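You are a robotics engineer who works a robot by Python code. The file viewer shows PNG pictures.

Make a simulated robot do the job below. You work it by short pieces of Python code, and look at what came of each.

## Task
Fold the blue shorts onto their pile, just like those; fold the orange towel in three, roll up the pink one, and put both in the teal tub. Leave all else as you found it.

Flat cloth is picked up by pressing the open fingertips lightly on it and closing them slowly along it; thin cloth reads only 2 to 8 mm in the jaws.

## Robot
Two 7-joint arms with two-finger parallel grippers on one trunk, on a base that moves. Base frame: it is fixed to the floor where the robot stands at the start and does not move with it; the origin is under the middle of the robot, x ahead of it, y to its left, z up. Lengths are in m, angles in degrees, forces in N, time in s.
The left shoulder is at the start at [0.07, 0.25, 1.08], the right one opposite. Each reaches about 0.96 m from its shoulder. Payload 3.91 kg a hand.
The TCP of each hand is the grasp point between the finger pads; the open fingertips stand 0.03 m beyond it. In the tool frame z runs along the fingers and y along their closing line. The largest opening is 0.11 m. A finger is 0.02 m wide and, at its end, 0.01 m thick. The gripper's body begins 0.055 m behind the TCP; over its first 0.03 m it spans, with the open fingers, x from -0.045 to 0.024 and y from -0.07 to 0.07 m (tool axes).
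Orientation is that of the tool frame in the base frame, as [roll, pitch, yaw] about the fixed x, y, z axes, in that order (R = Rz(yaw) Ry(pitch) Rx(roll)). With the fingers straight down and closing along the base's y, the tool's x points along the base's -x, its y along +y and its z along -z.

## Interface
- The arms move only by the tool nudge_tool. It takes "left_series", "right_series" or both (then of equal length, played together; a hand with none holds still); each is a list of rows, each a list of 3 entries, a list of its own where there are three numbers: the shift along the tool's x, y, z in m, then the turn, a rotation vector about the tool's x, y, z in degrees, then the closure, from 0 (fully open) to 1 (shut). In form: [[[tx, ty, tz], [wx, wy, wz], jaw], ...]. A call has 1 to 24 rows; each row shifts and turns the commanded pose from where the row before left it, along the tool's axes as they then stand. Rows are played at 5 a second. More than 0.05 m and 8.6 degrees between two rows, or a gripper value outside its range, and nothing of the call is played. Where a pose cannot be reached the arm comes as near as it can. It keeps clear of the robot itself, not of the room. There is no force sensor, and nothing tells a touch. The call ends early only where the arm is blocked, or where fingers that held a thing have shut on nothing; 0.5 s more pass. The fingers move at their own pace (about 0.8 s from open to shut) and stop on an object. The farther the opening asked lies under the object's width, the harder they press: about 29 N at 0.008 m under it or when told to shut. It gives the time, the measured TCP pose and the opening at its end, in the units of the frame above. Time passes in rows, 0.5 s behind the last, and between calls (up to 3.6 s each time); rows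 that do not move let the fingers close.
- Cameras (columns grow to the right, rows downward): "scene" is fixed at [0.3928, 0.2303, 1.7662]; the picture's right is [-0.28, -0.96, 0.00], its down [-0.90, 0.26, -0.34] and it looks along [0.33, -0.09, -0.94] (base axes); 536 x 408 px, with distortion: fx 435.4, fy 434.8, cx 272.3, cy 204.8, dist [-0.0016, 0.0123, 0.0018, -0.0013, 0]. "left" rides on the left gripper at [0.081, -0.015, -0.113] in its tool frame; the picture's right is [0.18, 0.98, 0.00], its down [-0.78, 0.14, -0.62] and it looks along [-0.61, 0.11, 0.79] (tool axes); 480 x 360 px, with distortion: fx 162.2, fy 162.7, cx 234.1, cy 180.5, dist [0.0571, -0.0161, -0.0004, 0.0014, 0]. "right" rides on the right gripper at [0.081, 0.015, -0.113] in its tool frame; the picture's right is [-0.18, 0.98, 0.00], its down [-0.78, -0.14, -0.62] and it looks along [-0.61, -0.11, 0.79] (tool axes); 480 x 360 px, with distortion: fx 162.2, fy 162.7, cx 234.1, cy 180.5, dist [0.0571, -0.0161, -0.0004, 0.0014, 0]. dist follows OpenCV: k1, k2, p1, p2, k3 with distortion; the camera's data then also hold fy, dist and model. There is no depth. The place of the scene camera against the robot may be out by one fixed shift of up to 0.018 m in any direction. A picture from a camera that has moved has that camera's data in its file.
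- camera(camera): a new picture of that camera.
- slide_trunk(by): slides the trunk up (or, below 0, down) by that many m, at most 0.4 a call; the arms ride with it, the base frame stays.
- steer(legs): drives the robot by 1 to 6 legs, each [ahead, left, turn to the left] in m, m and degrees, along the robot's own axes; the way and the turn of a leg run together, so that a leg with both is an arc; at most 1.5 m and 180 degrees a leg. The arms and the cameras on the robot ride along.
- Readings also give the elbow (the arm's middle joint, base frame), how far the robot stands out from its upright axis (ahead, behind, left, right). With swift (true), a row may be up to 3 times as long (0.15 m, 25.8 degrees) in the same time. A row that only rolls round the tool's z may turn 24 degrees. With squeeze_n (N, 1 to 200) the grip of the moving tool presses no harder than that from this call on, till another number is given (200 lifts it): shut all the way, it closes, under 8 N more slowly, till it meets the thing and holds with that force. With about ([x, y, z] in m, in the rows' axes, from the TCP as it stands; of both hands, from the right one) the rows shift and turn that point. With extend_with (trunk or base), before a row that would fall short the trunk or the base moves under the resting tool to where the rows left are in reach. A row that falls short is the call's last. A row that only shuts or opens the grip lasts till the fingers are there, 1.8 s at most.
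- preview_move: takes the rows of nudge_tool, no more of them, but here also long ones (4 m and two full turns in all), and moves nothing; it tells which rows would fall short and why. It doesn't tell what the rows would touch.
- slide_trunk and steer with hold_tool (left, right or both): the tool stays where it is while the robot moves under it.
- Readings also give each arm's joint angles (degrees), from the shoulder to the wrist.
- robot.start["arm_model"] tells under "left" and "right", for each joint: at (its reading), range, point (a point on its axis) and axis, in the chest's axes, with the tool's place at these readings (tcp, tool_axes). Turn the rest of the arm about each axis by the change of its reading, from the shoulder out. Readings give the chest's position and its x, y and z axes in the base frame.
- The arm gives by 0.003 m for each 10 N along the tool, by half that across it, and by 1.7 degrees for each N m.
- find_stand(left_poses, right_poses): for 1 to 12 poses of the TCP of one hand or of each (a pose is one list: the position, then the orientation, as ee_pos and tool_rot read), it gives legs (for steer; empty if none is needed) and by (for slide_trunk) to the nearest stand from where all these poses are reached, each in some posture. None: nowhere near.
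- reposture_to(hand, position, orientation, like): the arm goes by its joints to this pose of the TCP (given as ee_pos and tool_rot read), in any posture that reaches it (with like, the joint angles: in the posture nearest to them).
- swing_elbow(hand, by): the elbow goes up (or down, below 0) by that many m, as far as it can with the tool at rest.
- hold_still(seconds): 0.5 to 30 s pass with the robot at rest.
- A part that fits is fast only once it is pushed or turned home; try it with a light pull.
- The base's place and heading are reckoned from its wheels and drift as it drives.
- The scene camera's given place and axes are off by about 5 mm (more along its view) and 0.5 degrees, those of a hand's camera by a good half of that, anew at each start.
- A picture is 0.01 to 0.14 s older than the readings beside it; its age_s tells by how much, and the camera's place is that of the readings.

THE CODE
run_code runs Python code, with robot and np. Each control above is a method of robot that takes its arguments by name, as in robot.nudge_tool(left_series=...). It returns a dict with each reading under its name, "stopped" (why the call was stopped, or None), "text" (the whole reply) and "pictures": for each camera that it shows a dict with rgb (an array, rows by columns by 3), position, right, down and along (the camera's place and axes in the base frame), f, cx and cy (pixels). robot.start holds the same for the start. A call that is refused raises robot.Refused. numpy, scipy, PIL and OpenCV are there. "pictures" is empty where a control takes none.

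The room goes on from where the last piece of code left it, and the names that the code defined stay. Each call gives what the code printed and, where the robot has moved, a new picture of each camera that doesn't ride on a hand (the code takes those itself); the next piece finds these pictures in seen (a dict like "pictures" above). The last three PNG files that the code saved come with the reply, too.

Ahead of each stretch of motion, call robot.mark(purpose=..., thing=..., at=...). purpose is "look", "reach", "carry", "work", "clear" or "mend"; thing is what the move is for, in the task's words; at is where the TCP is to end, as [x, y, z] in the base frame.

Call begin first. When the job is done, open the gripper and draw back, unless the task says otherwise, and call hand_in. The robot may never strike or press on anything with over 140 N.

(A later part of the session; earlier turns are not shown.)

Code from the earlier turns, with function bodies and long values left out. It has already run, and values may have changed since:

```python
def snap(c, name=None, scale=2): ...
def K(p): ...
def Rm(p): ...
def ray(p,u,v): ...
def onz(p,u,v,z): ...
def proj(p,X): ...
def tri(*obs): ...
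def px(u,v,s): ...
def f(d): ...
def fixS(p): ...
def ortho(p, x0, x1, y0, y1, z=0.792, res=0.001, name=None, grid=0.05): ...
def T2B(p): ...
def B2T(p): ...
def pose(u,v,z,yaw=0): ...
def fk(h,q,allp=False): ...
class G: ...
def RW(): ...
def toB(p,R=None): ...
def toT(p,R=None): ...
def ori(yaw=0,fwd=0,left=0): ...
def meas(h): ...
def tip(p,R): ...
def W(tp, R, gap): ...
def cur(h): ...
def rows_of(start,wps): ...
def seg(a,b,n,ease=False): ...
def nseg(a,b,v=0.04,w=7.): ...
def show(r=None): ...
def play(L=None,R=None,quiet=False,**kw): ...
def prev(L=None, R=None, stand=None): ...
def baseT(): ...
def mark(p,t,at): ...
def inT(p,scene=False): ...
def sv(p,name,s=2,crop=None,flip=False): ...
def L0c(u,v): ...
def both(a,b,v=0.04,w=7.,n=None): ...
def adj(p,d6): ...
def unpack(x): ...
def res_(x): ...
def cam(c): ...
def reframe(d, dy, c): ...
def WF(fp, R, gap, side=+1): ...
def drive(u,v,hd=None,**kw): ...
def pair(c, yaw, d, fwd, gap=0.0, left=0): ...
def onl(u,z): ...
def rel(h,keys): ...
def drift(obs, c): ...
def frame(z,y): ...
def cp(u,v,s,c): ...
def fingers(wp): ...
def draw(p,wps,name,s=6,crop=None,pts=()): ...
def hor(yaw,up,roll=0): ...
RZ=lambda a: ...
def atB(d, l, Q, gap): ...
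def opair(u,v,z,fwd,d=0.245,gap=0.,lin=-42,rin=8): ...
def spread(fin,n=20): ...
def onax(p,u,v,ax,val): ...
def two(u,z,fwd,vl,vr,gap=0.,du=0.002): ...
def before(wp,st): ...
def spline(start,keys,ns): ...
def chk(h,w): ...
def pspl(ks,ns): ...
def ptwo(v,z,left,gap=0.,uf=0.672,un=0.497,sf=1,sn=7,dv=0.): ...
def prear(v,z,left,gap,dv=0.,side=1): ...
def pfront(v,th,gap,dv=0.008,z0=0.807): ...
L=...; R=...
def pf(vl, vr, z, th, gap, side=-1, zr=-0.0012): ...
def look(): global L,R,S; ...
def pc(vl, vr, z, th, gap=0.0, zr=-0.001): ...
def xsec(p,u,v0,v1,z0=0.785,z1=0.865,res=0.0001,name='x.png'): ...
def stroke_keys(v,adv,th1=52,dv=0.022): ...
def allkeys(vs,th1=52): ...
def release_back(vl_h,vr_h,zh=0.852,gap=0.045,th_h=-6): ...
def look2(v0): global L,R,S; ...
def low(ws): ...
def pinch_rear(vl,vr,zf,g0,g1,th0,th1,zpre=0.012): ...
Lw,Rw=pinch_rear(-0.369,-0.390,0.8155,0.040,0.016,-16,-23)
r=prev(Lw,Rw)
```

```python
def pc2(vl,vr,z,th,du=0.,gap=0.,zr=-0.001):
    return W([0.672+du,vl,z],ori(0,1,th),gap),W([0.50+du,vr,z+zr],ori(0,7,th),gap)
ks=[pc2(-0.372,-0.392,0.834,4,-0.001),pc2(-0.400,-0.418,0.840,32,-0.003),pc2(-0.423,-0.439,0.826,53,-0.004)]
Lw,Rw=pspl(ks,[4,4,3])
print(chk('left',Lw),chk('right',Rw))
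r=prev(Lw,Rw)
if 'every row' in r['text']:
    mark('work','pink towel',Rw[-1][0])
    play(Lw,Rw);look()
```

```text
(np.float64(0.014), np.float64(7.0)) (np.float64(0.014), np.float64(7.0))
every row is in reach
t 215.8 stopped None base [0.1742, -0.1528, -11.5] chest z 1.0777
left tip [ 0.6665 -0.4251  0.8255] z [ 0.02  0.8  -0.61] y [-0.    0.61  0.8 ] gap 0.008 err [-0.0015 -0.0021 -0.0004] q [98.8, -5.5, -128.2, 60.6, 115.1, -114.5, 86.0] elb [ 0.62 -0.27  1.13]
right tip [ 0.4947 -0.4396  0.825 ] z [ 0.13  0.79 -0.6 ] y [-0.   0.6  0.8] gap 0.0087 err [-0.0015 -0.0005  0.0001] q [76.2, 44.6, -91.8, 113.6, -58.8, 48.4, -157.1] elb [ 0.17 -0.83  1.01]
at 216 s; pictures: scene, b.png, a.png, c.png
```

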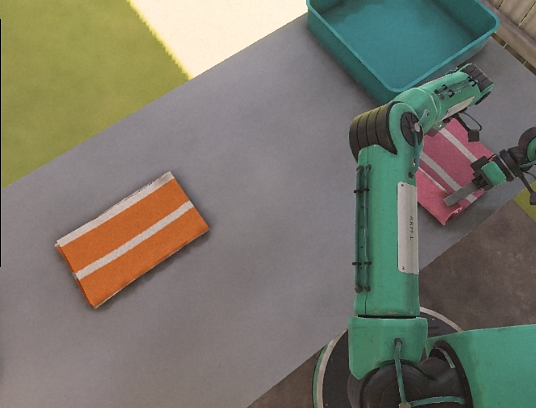

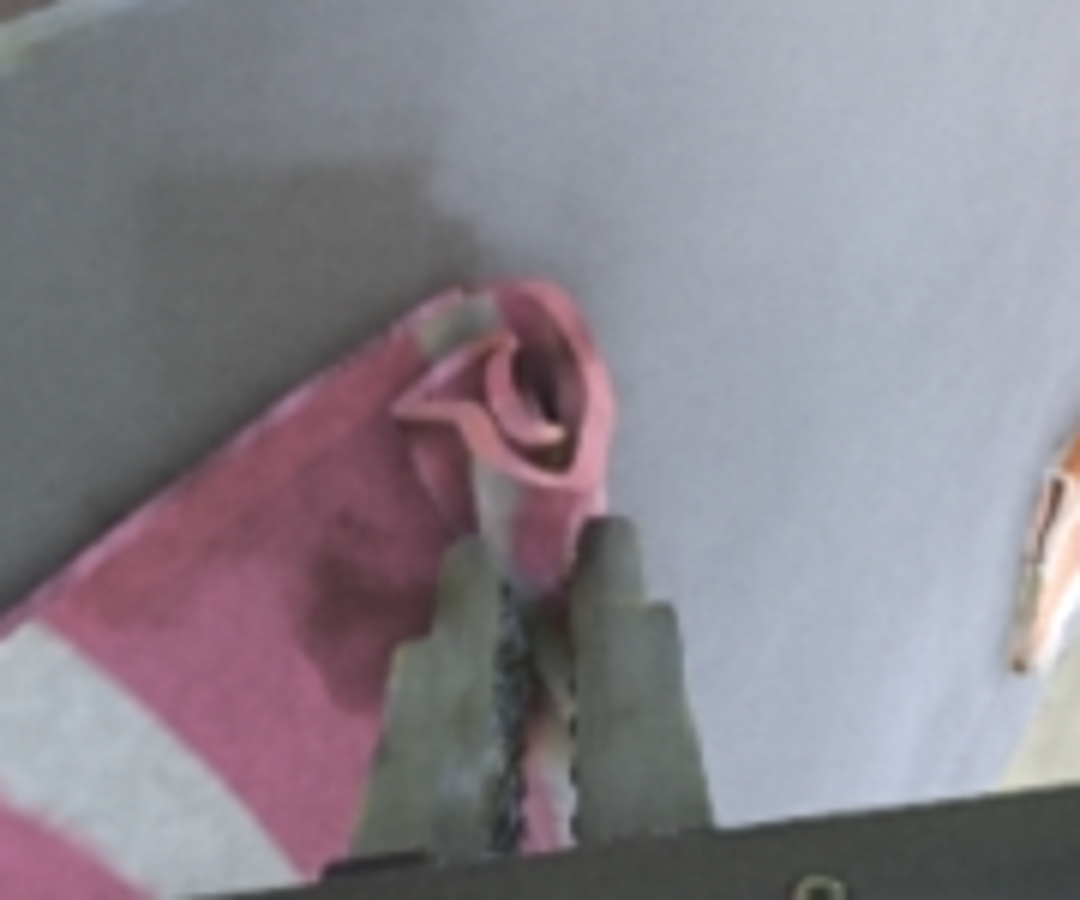

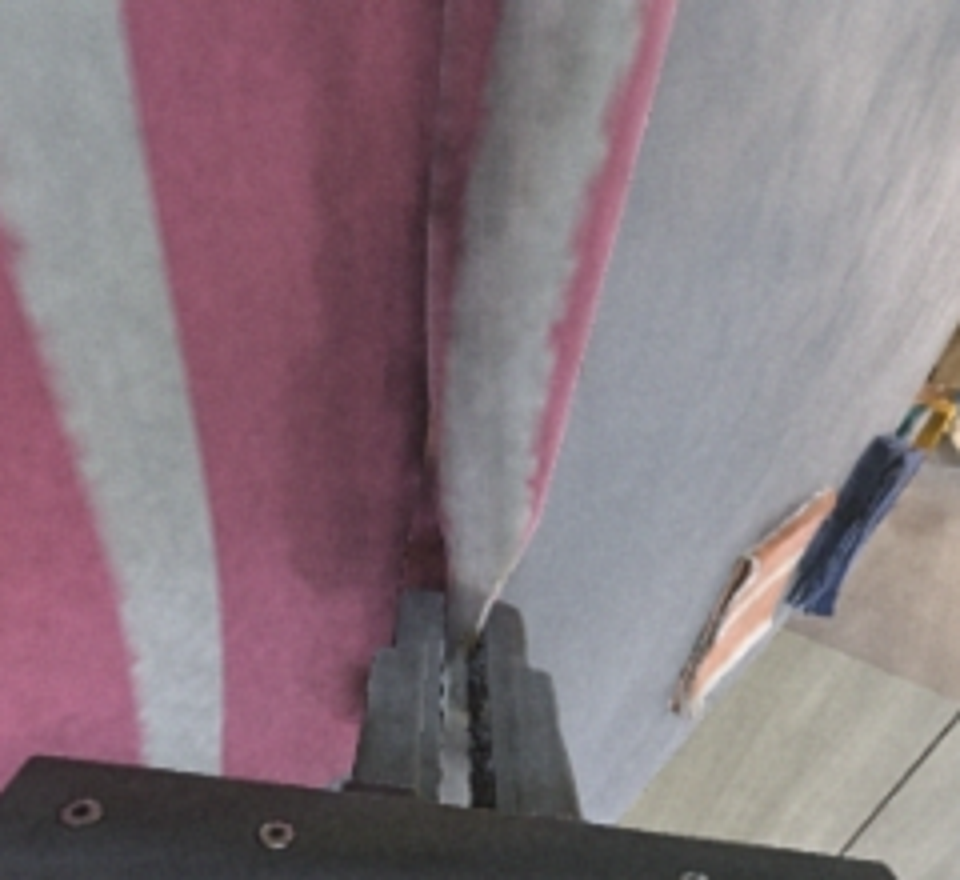

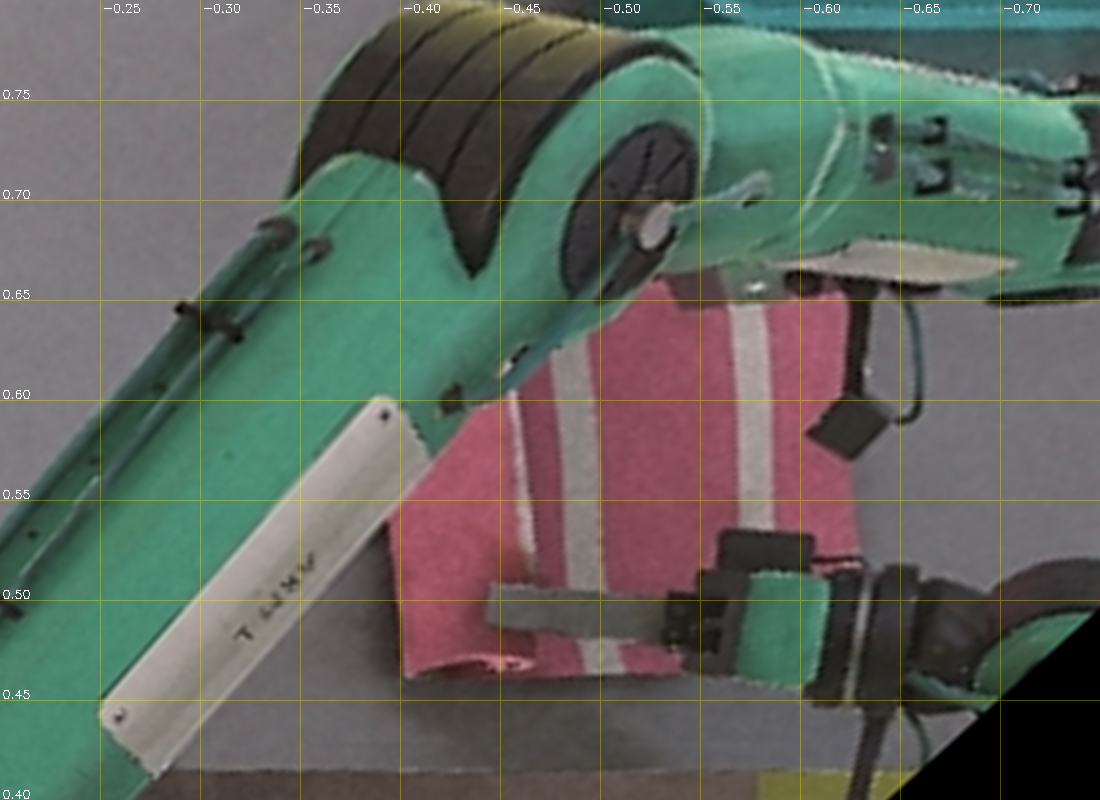

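```python
sv(R,'b.png',10,(180,90,280,200))
xsec(R,0.466,-0.49,-0.38,name='a.png')
sv(L,'c.png',6,(160,0,320,200))
```

```text
at 216 s; pictures: b.png, a.png, c.png
```

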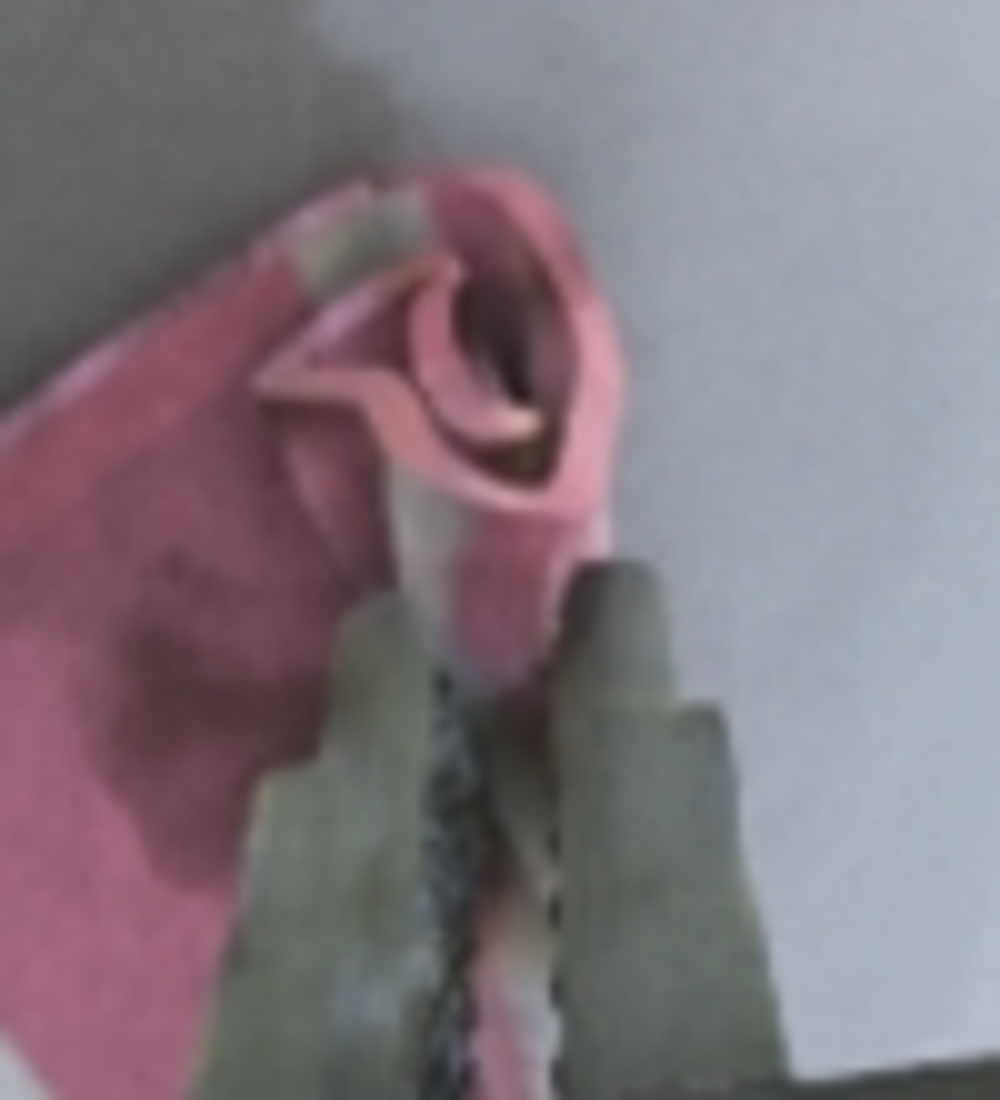

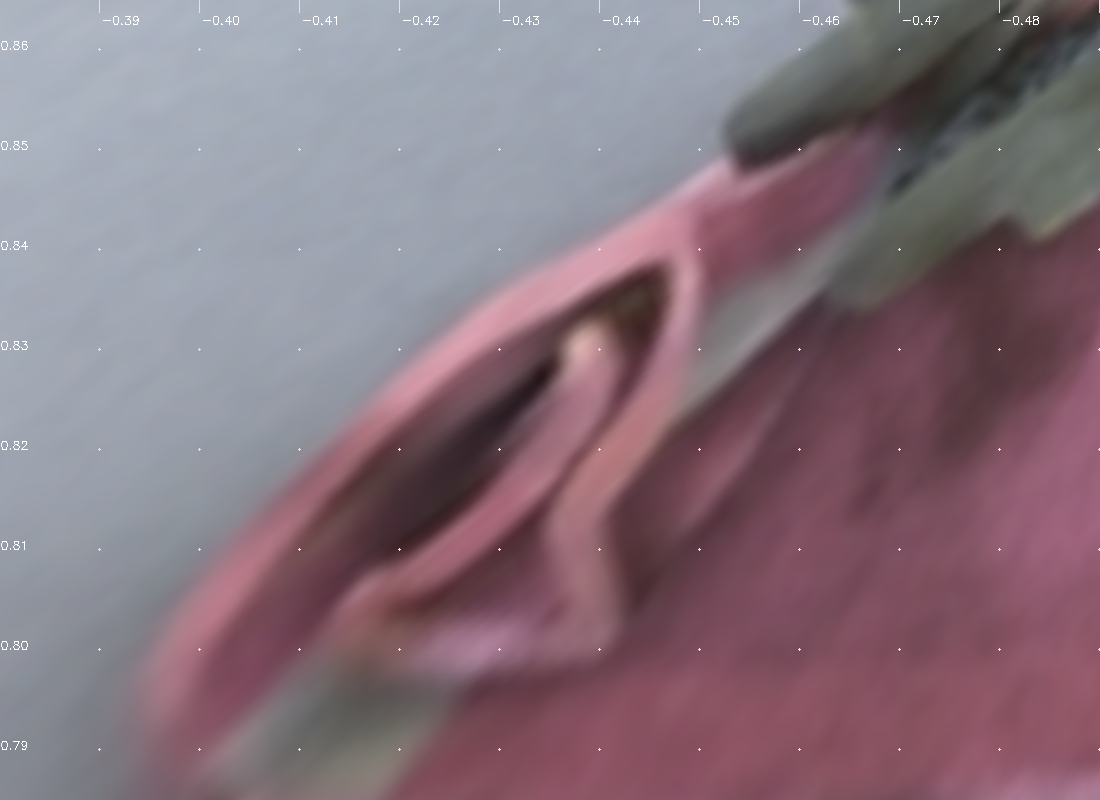

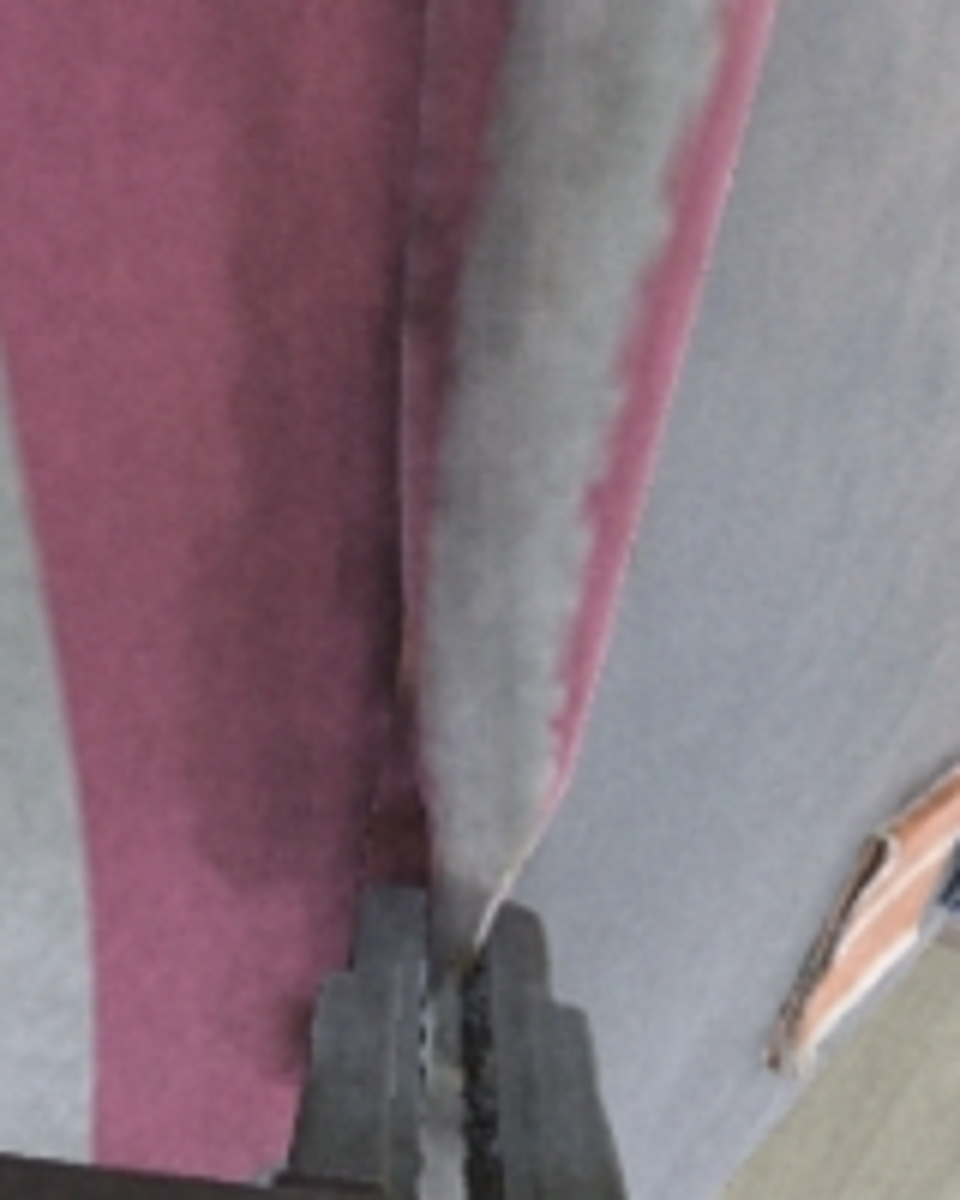

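```python
ks=[pc2(-0.428,-0.443,0.843,51,-0.005),pc2(-0.437,-0.452,0.836,50,-0.007),pc2(-0.444,-0.458,0.823,50,-0.008)]
Lw,Rw=pspl(ks,[2,2,2])
print(chk('left',Lw),chk('right',Rw))
r=prev(Lw,Rw)
if 'every row' in r['text']:
    mark('work','pink towel',Rw[-1][0])
    play(Lw,Rw);look()
```

```text
(np.float64(0.011), np.float64(1.0)) (np.float64(0.01), np.float64(1.0))
every row is in reach
t 217.4 stopped None base [0.1743, -0.1528, -11.5] chest z 1.0779
left tip [ 0.6625 -0.4454  0.8229] z [ 0.02  0.77 -0.64] y [-0.    0.64  0.77] gap 0.008 err [-0.0014 -0.0015 -0.0003] q [97.8, -7.2, -126.9, 57.3, 114.6, -114.0, 85.4] elb [ 0.61 -0.28  1.12]
right tip [ 0.4912 -0.4591  0.8216] z [ 0.12  0.76 -0.64] y [-0.    0.64  0.76] gap 0.0087 err [-0.0008 -0.0011 -0.0003] q [78.0, 46.0, -93.0, 113.4, -59.6, 50.3, -157.7] elb [ 0.16 -0.83  1.02]
at 217 s; pictures: scene, b.png, a.png, c.png
```

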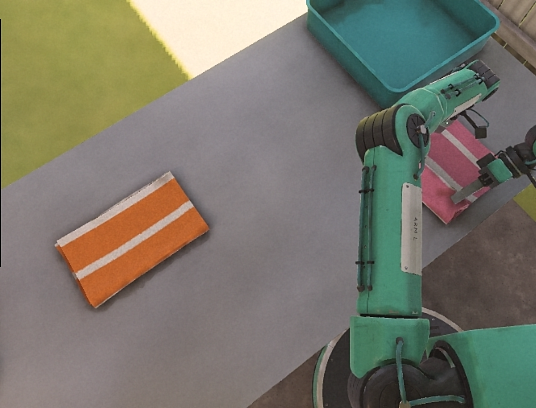

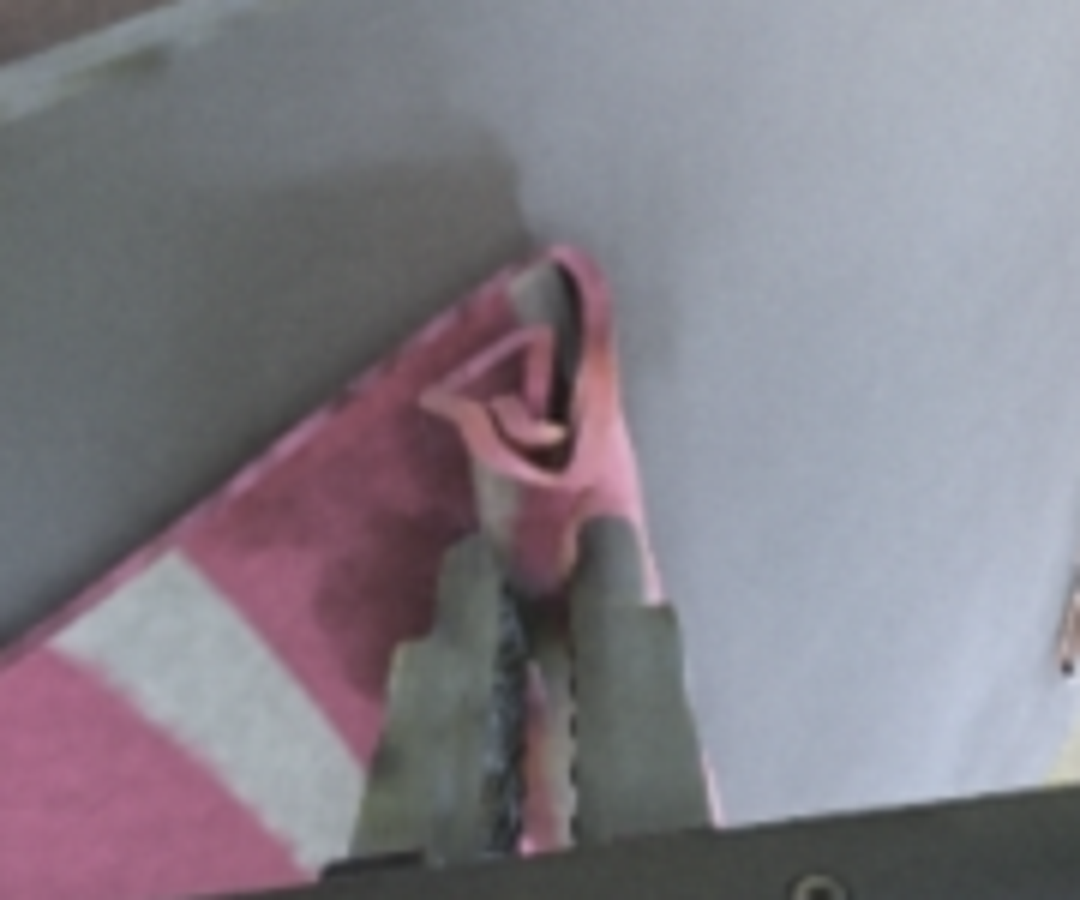

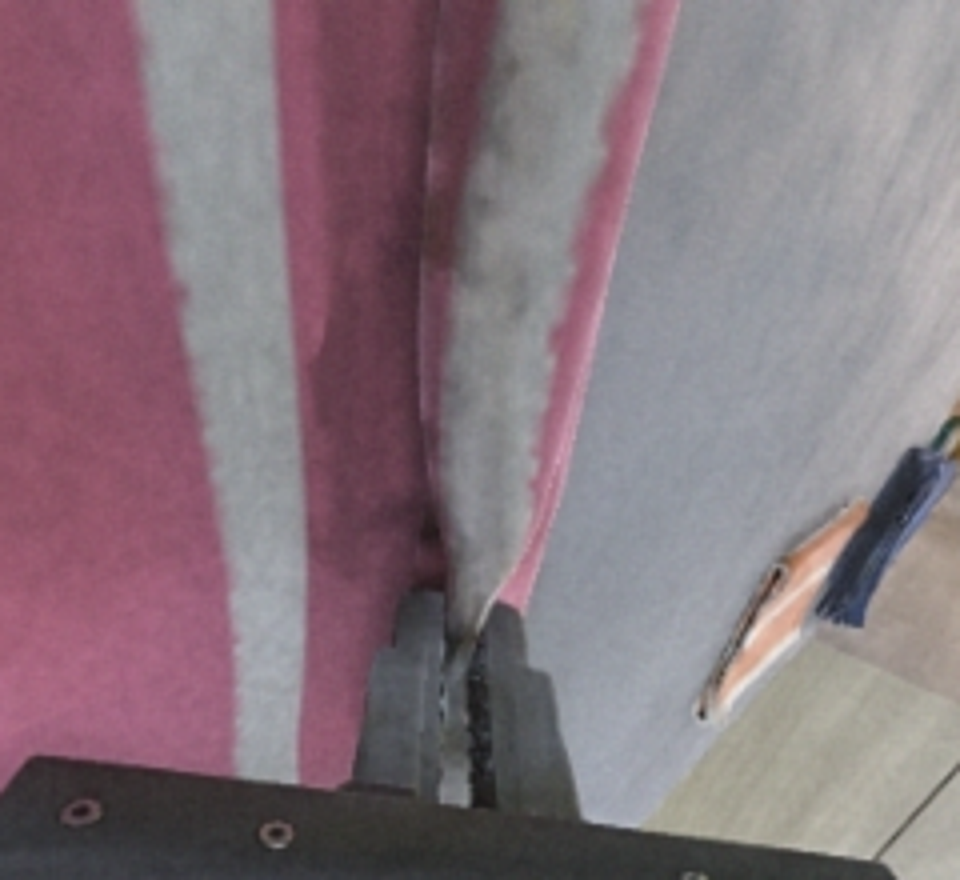

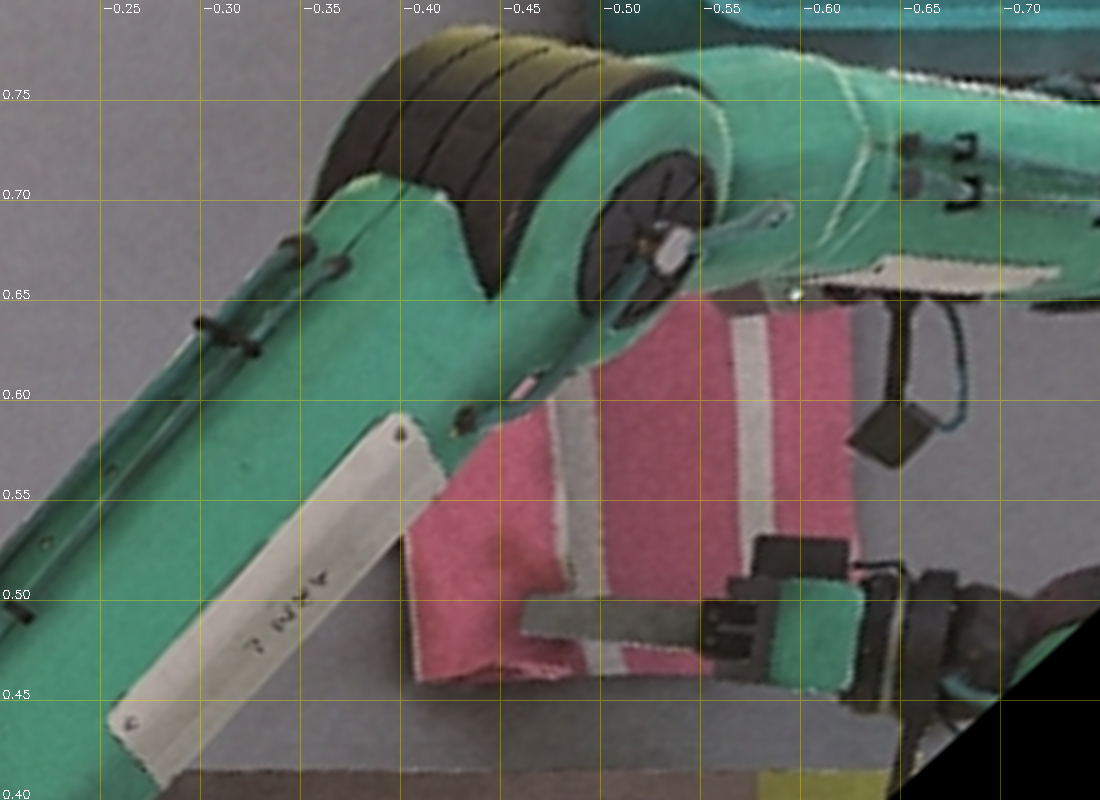

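```python
ks=[pc2(-0.431,-0.445,0.835,52,-0.008),pc2(-0.416,-0.430,0.832,54,-0.008),pc2(-0.409,-0.423,0.824,55,-0.008)]
Lw,Rw=pspl(ks,[2,2,2])
print(chk('left',Lw),chk('right',Rw))
r=prev(Lw,Rw)
if 'every row' in r['text']:
    mark('work','pink towel',Rw[-1][0])
    play(Lw,Rw);look()
```

```text
(np.float64(0.009), np.float64(1.0)) (np.float64(0.009), np.float64(1.0))
every row is in reach
t 219.0 stopped None base [0.1743, -0.1528, -11.5] chest z 1.0784
left tip [ 0.6624 -0.4107  0.8235] z [ 0.01  0.82 -0.58] y [-0.    0.58  0.82] gap 0.008 err [-0.0015 -0.0017 -0.0004] q [99.0, -4.7, -129.2, 63.2, 115.8, -114.8, 87.1] elb [ 0.62 -0.26  1.13]
right tip [ 0.4909 -0.4242  0.8226] z [ 0.12  0.81 -0.57] y [-0.    0.58  0.82] gap 0.0087 err [-0.0011 -0.0011 -0.0003] q [74.8, 43.7, -91.7, 114.2, -58.3, 46.9, -157.4] elb [ 0.17 -0.83  1.  ]
at 219 s; pictures: scene, b.png, a.png, c.png
```

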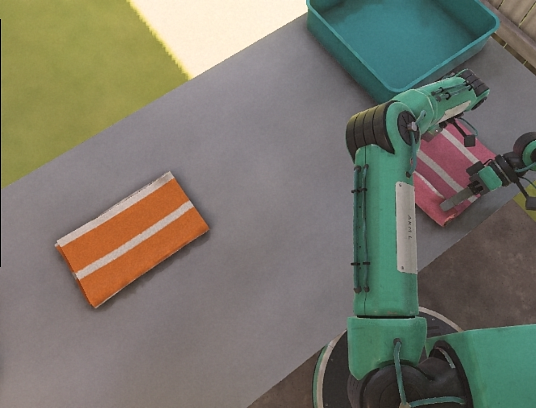

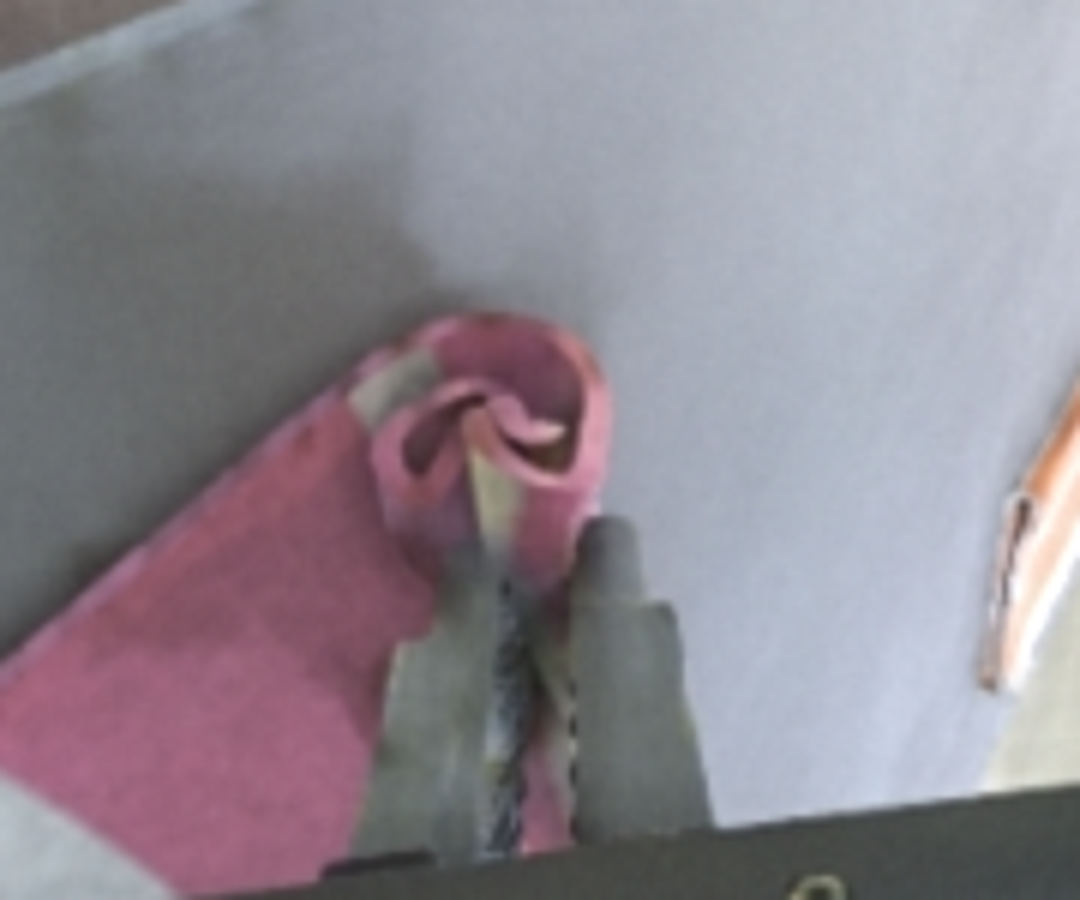

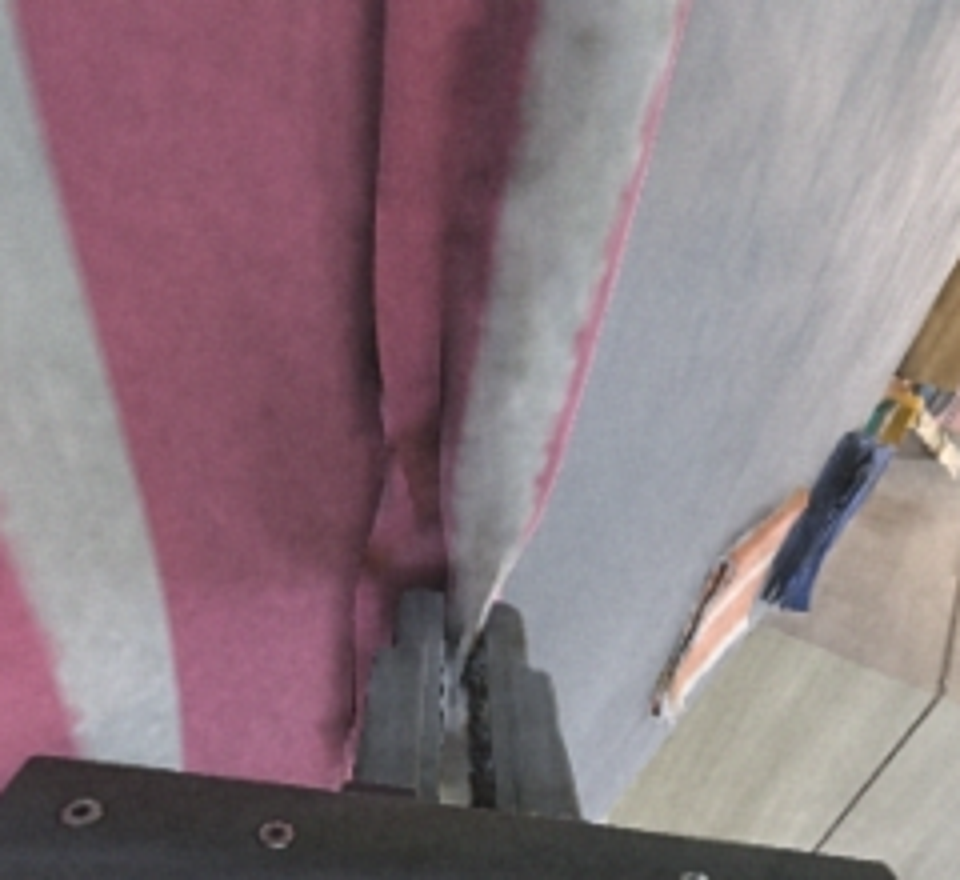

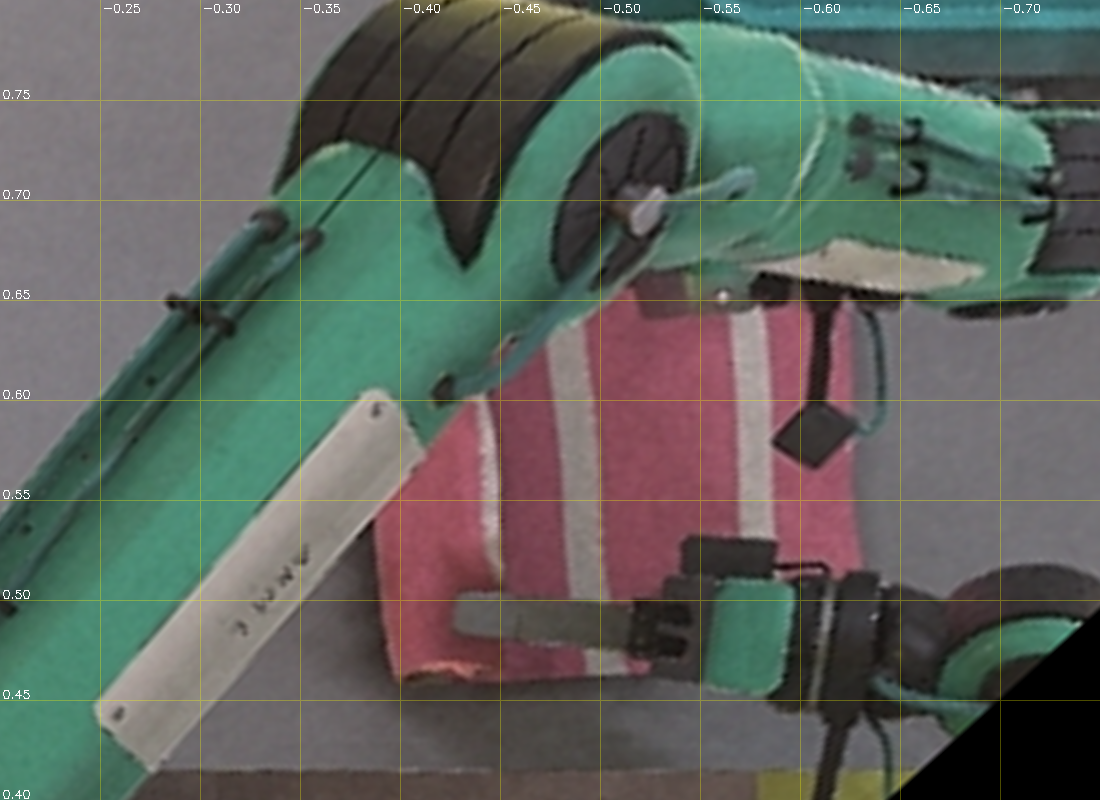

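```python
ks=[pc2(-0.408,-0.422,0.840,55,-0.008),pc2(-0.396,-0.410,0.856,55,-0.008)]
Lw,Rw=pspl(ks,[2,3])
print(chk('left',Lw),chk('right',Rw))
r=prev(Lw,Rw)
if 'every row' in r['text']:
    mark('mend','pink towel',Rw[-1][0])
    play(Lw,Rw);look()
```

```text
(np.float64(0.008), np.float64(0.0)) (np.float64(0.008), np.float64(0.0))
every row is in reach
t 220.5 stopped None base [0.1743, -0.1528, -11.5] chest z 1.0789
left tip [ 0.6619 -0.3979  0.8557] z [ 0.02  0.82 -0.58] y [-0.    0.58  0.82] gap 0.008 err [-0.0021 -0.0018 -0.0002] q [103.4, -2.6, -129.3, 68.1, 118.1, -115.0, 87.9] elb [ 0.63 -0.25  1.16]
right tip [ 0.4908 -0.4109  0.8536] z [ 0.12  0.81 -0.57] y [-0.    0.58  0.82] gap 0.0087 err [-0.0011 -0.0008 -0.0013] q [78.3, 42.9, -91.5, 116.4, -58.0, 46.4, -152.8] elb [ 0.18 -0.83  1.02]
at 220 s; pictures: scene, b.png, a.png, c.png
```

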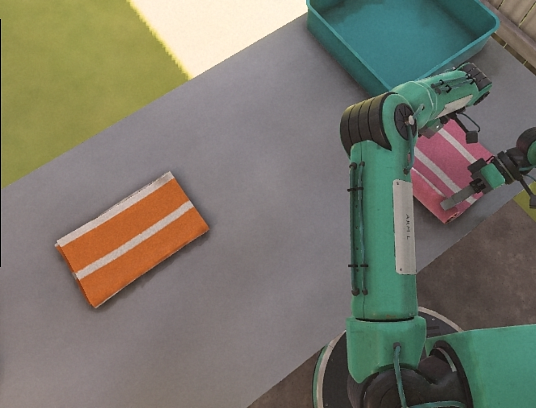

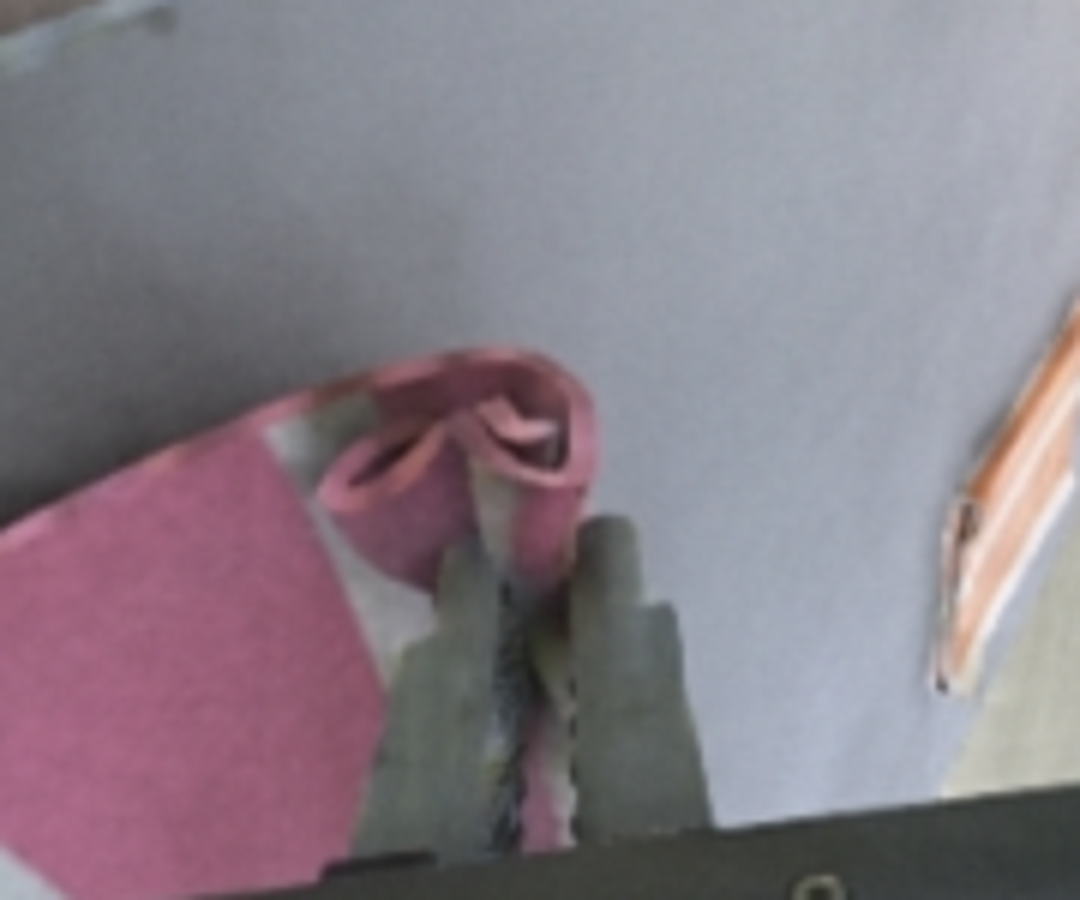

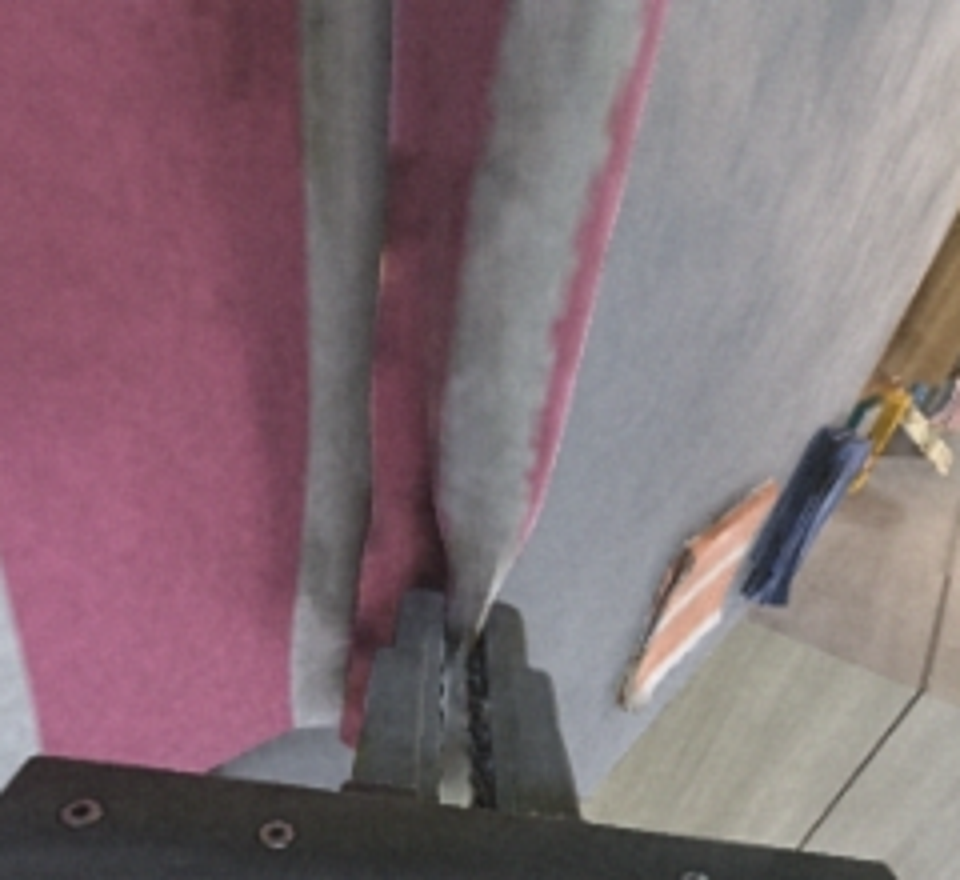

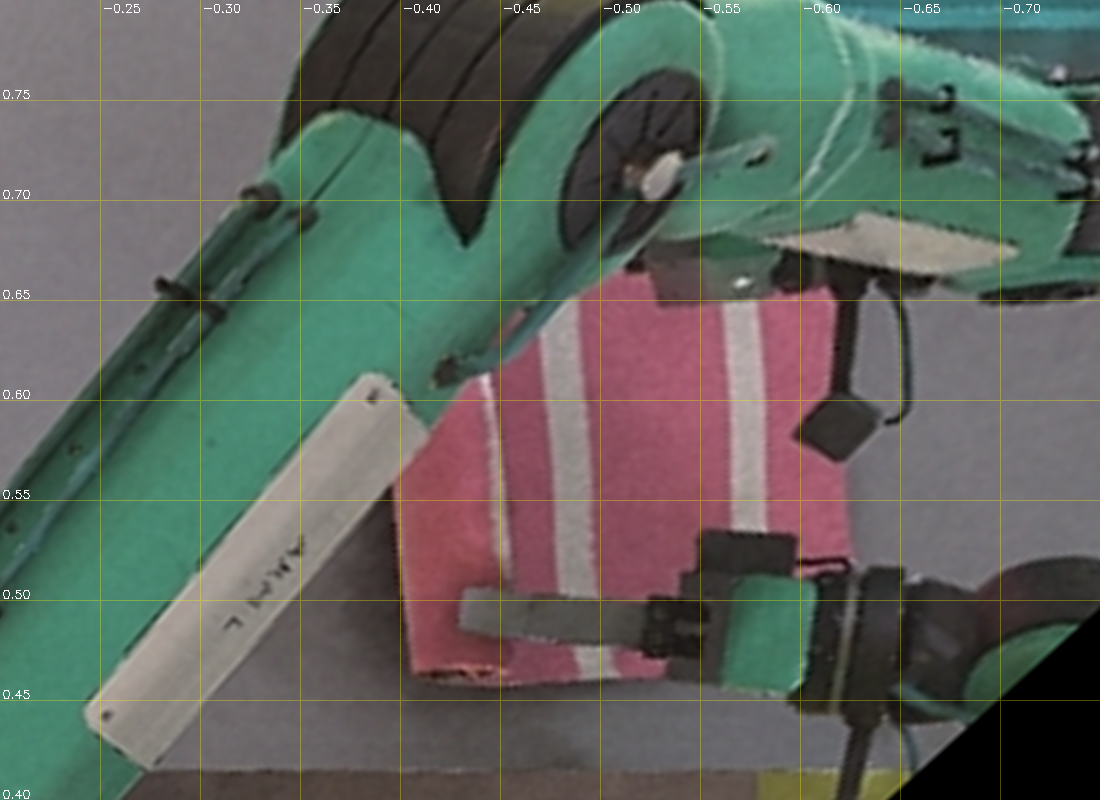

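```python
xsec(R,0.458,-0.48,-0.37,z0=0.79,z1=0.88,name='a.png')
xsec(R,0.463,-0.48,-0.37,z0=0.79,z1=0.88,name='b.png')
# stripe 3 edges on the base's near border and the loop tip
for q in [(265,430),(375,392),(325,495),(480,350),(595,440),(570,480),(0,545)]:
    print(q,[onax(R,*cp(q[0],q[1],6,(140,60)),0,u).round(3)[1:] for u in (0.455,0.46,0.465,0.47)])
```

```text
(265, 430) [array([-0.432,  0.825]), array([-0.426,  0.815]), array([-0.419,  0.806]), array([-0.413,  0.796])]
(375, 392) [array([-0.418,  0.834]), array([-0.411,  0.826]), array([-0.403,  0.817]), array([-0.396,  0.808])]
(325, 495) [array([-0.442,  0.847]), array([-0.437,  0.839]), array([-0.431,  0.831]), array([-0.426,  0.824])]
(480, 350) [array([-0.403,  0.843]), array([-0.394,  0.835]), array([-0.385,  0.826]), array([-0.377,  0.818])]
(595, 440) [array([-0.42 ,  0.875]), array([-0.413,  0.869]), array([-0.406,  0.864]), array([-0.398,  0.858])]
(570, 480) [array([-0.429,  0.877]), array([-0.423,  0.871]), array([-0.416,  0.866]), array([-0.409,  0.861])]
(0, 545) [array([-0.467,  0.81 ]), array([-0.463,  0.799]), array([-0.46 ,  0.788]), array([-0.456,  0.777])]
at 220 s; pictures: a.png, b.png
```

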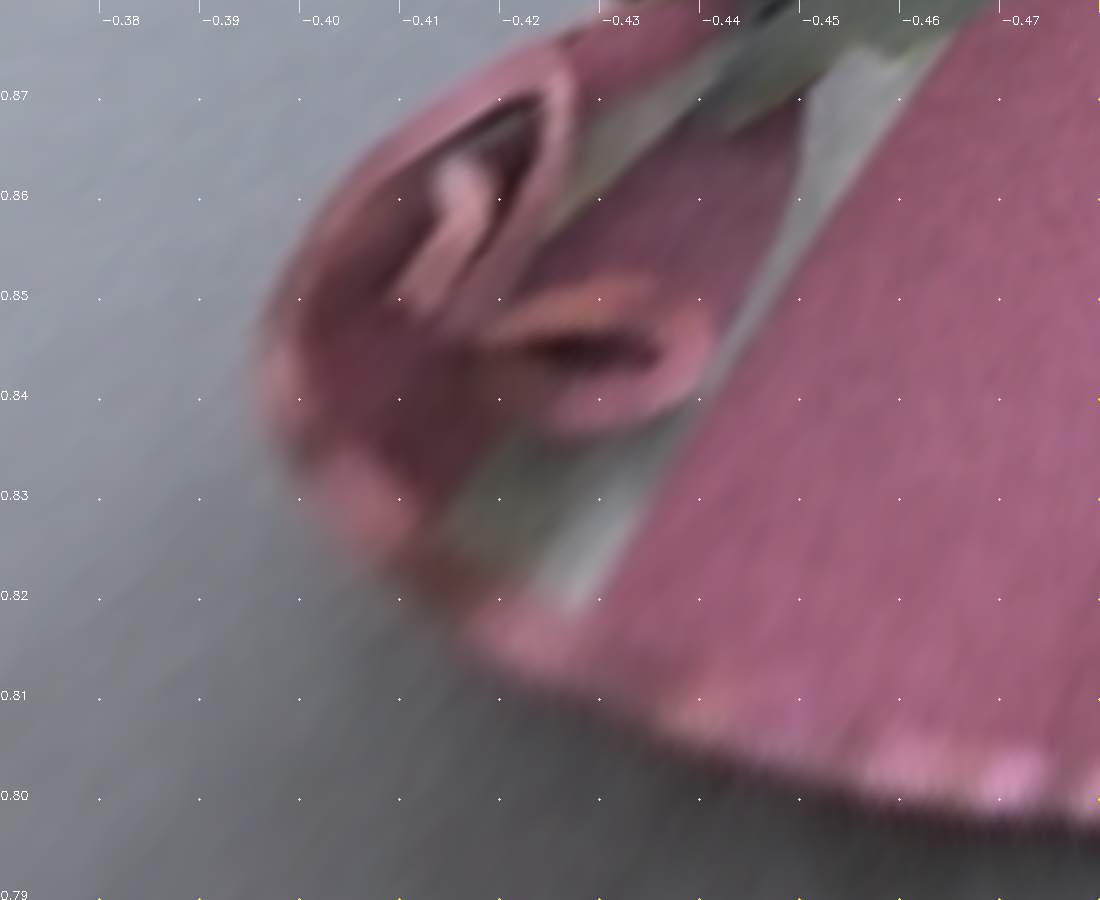

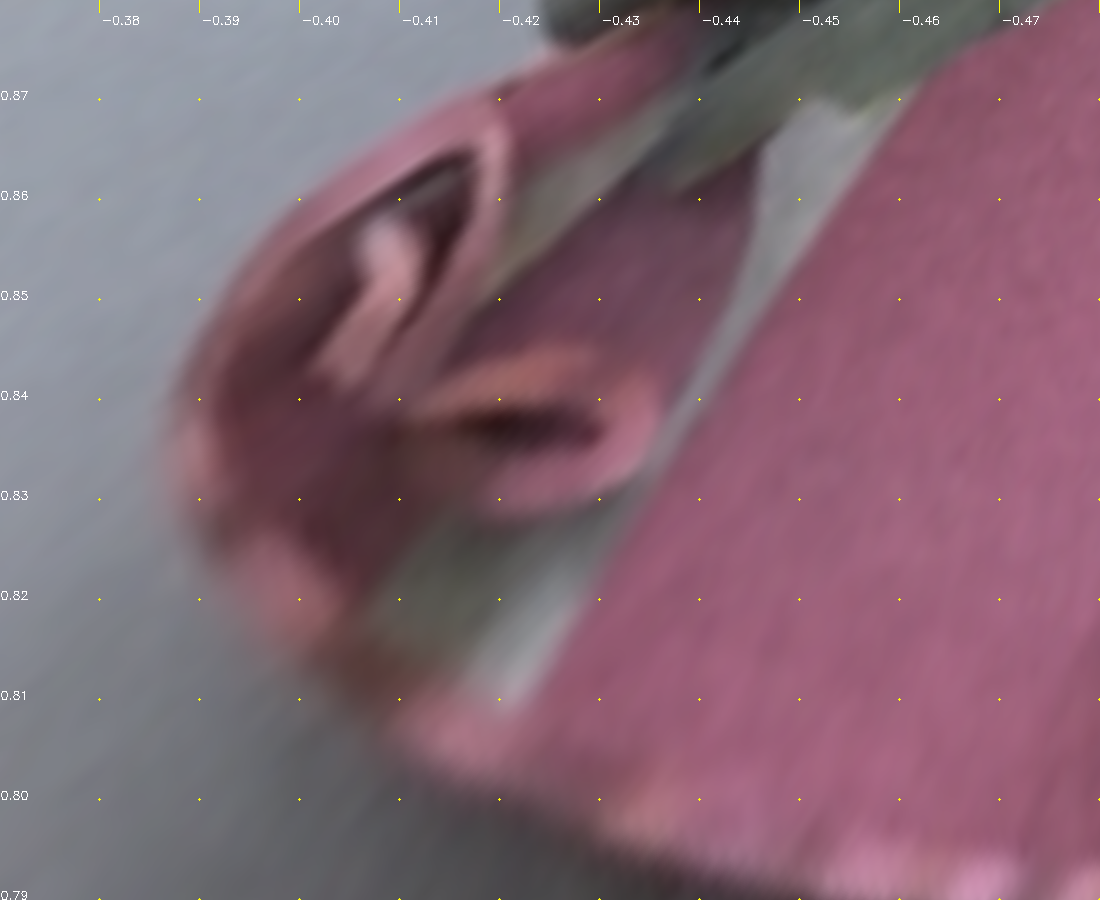

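```python
ks=[pc2(-0.424,-0.438,0.856,51,-0.008),pc2(-0.441,-0.454,0.843,50,-0.008),pc2(-0.448,-0.461,0.824,50,-0.008)]
Lw,Rw=pspl(ks,[3,3,3])
print(chk('left',Lw),chk('right',Rw))
r=prev(Lw,Rw)
if 'every row' in r['text']:
    mark('mend','pink towel',Rw[-1][0])
    play(Lw,Rw);look()
```

```text
(np.float64(0.01), np.float64(1.3)) (np.float64(0.01), np.float64(1.3))
every row is in reach
t 223.4 stopped None base [0.1743, -0.1528, -11.5] chest z 1.0794
left tip [ 0.6628 -0.449   0.8242] z [ 0.02  0.77 -0.64] y [-0.    0.64  0.77] gap 0.008 err [-0.0013 -0.0011  0.    ] q [98.4, -8.5, -128.9, 56.3, 116.1, -113.2, 84.3] elb [ 0.61 -0.28  1.12]
right tip [ 0.4912 -0.4623  0.8221] z [ 0.12  0.76 -0.63] y [-0.    0.64  0.77] gap 0.0087 err [-0.0008 -0.0014 -0.001 ] q [76.7, 46.4, -91.8, 113.0, -59.5, 51.0, -158.4] elb [ 0.16 -0.83  1.01]
at 223 s; pictures: scene, b.png, a.png, c.png
```

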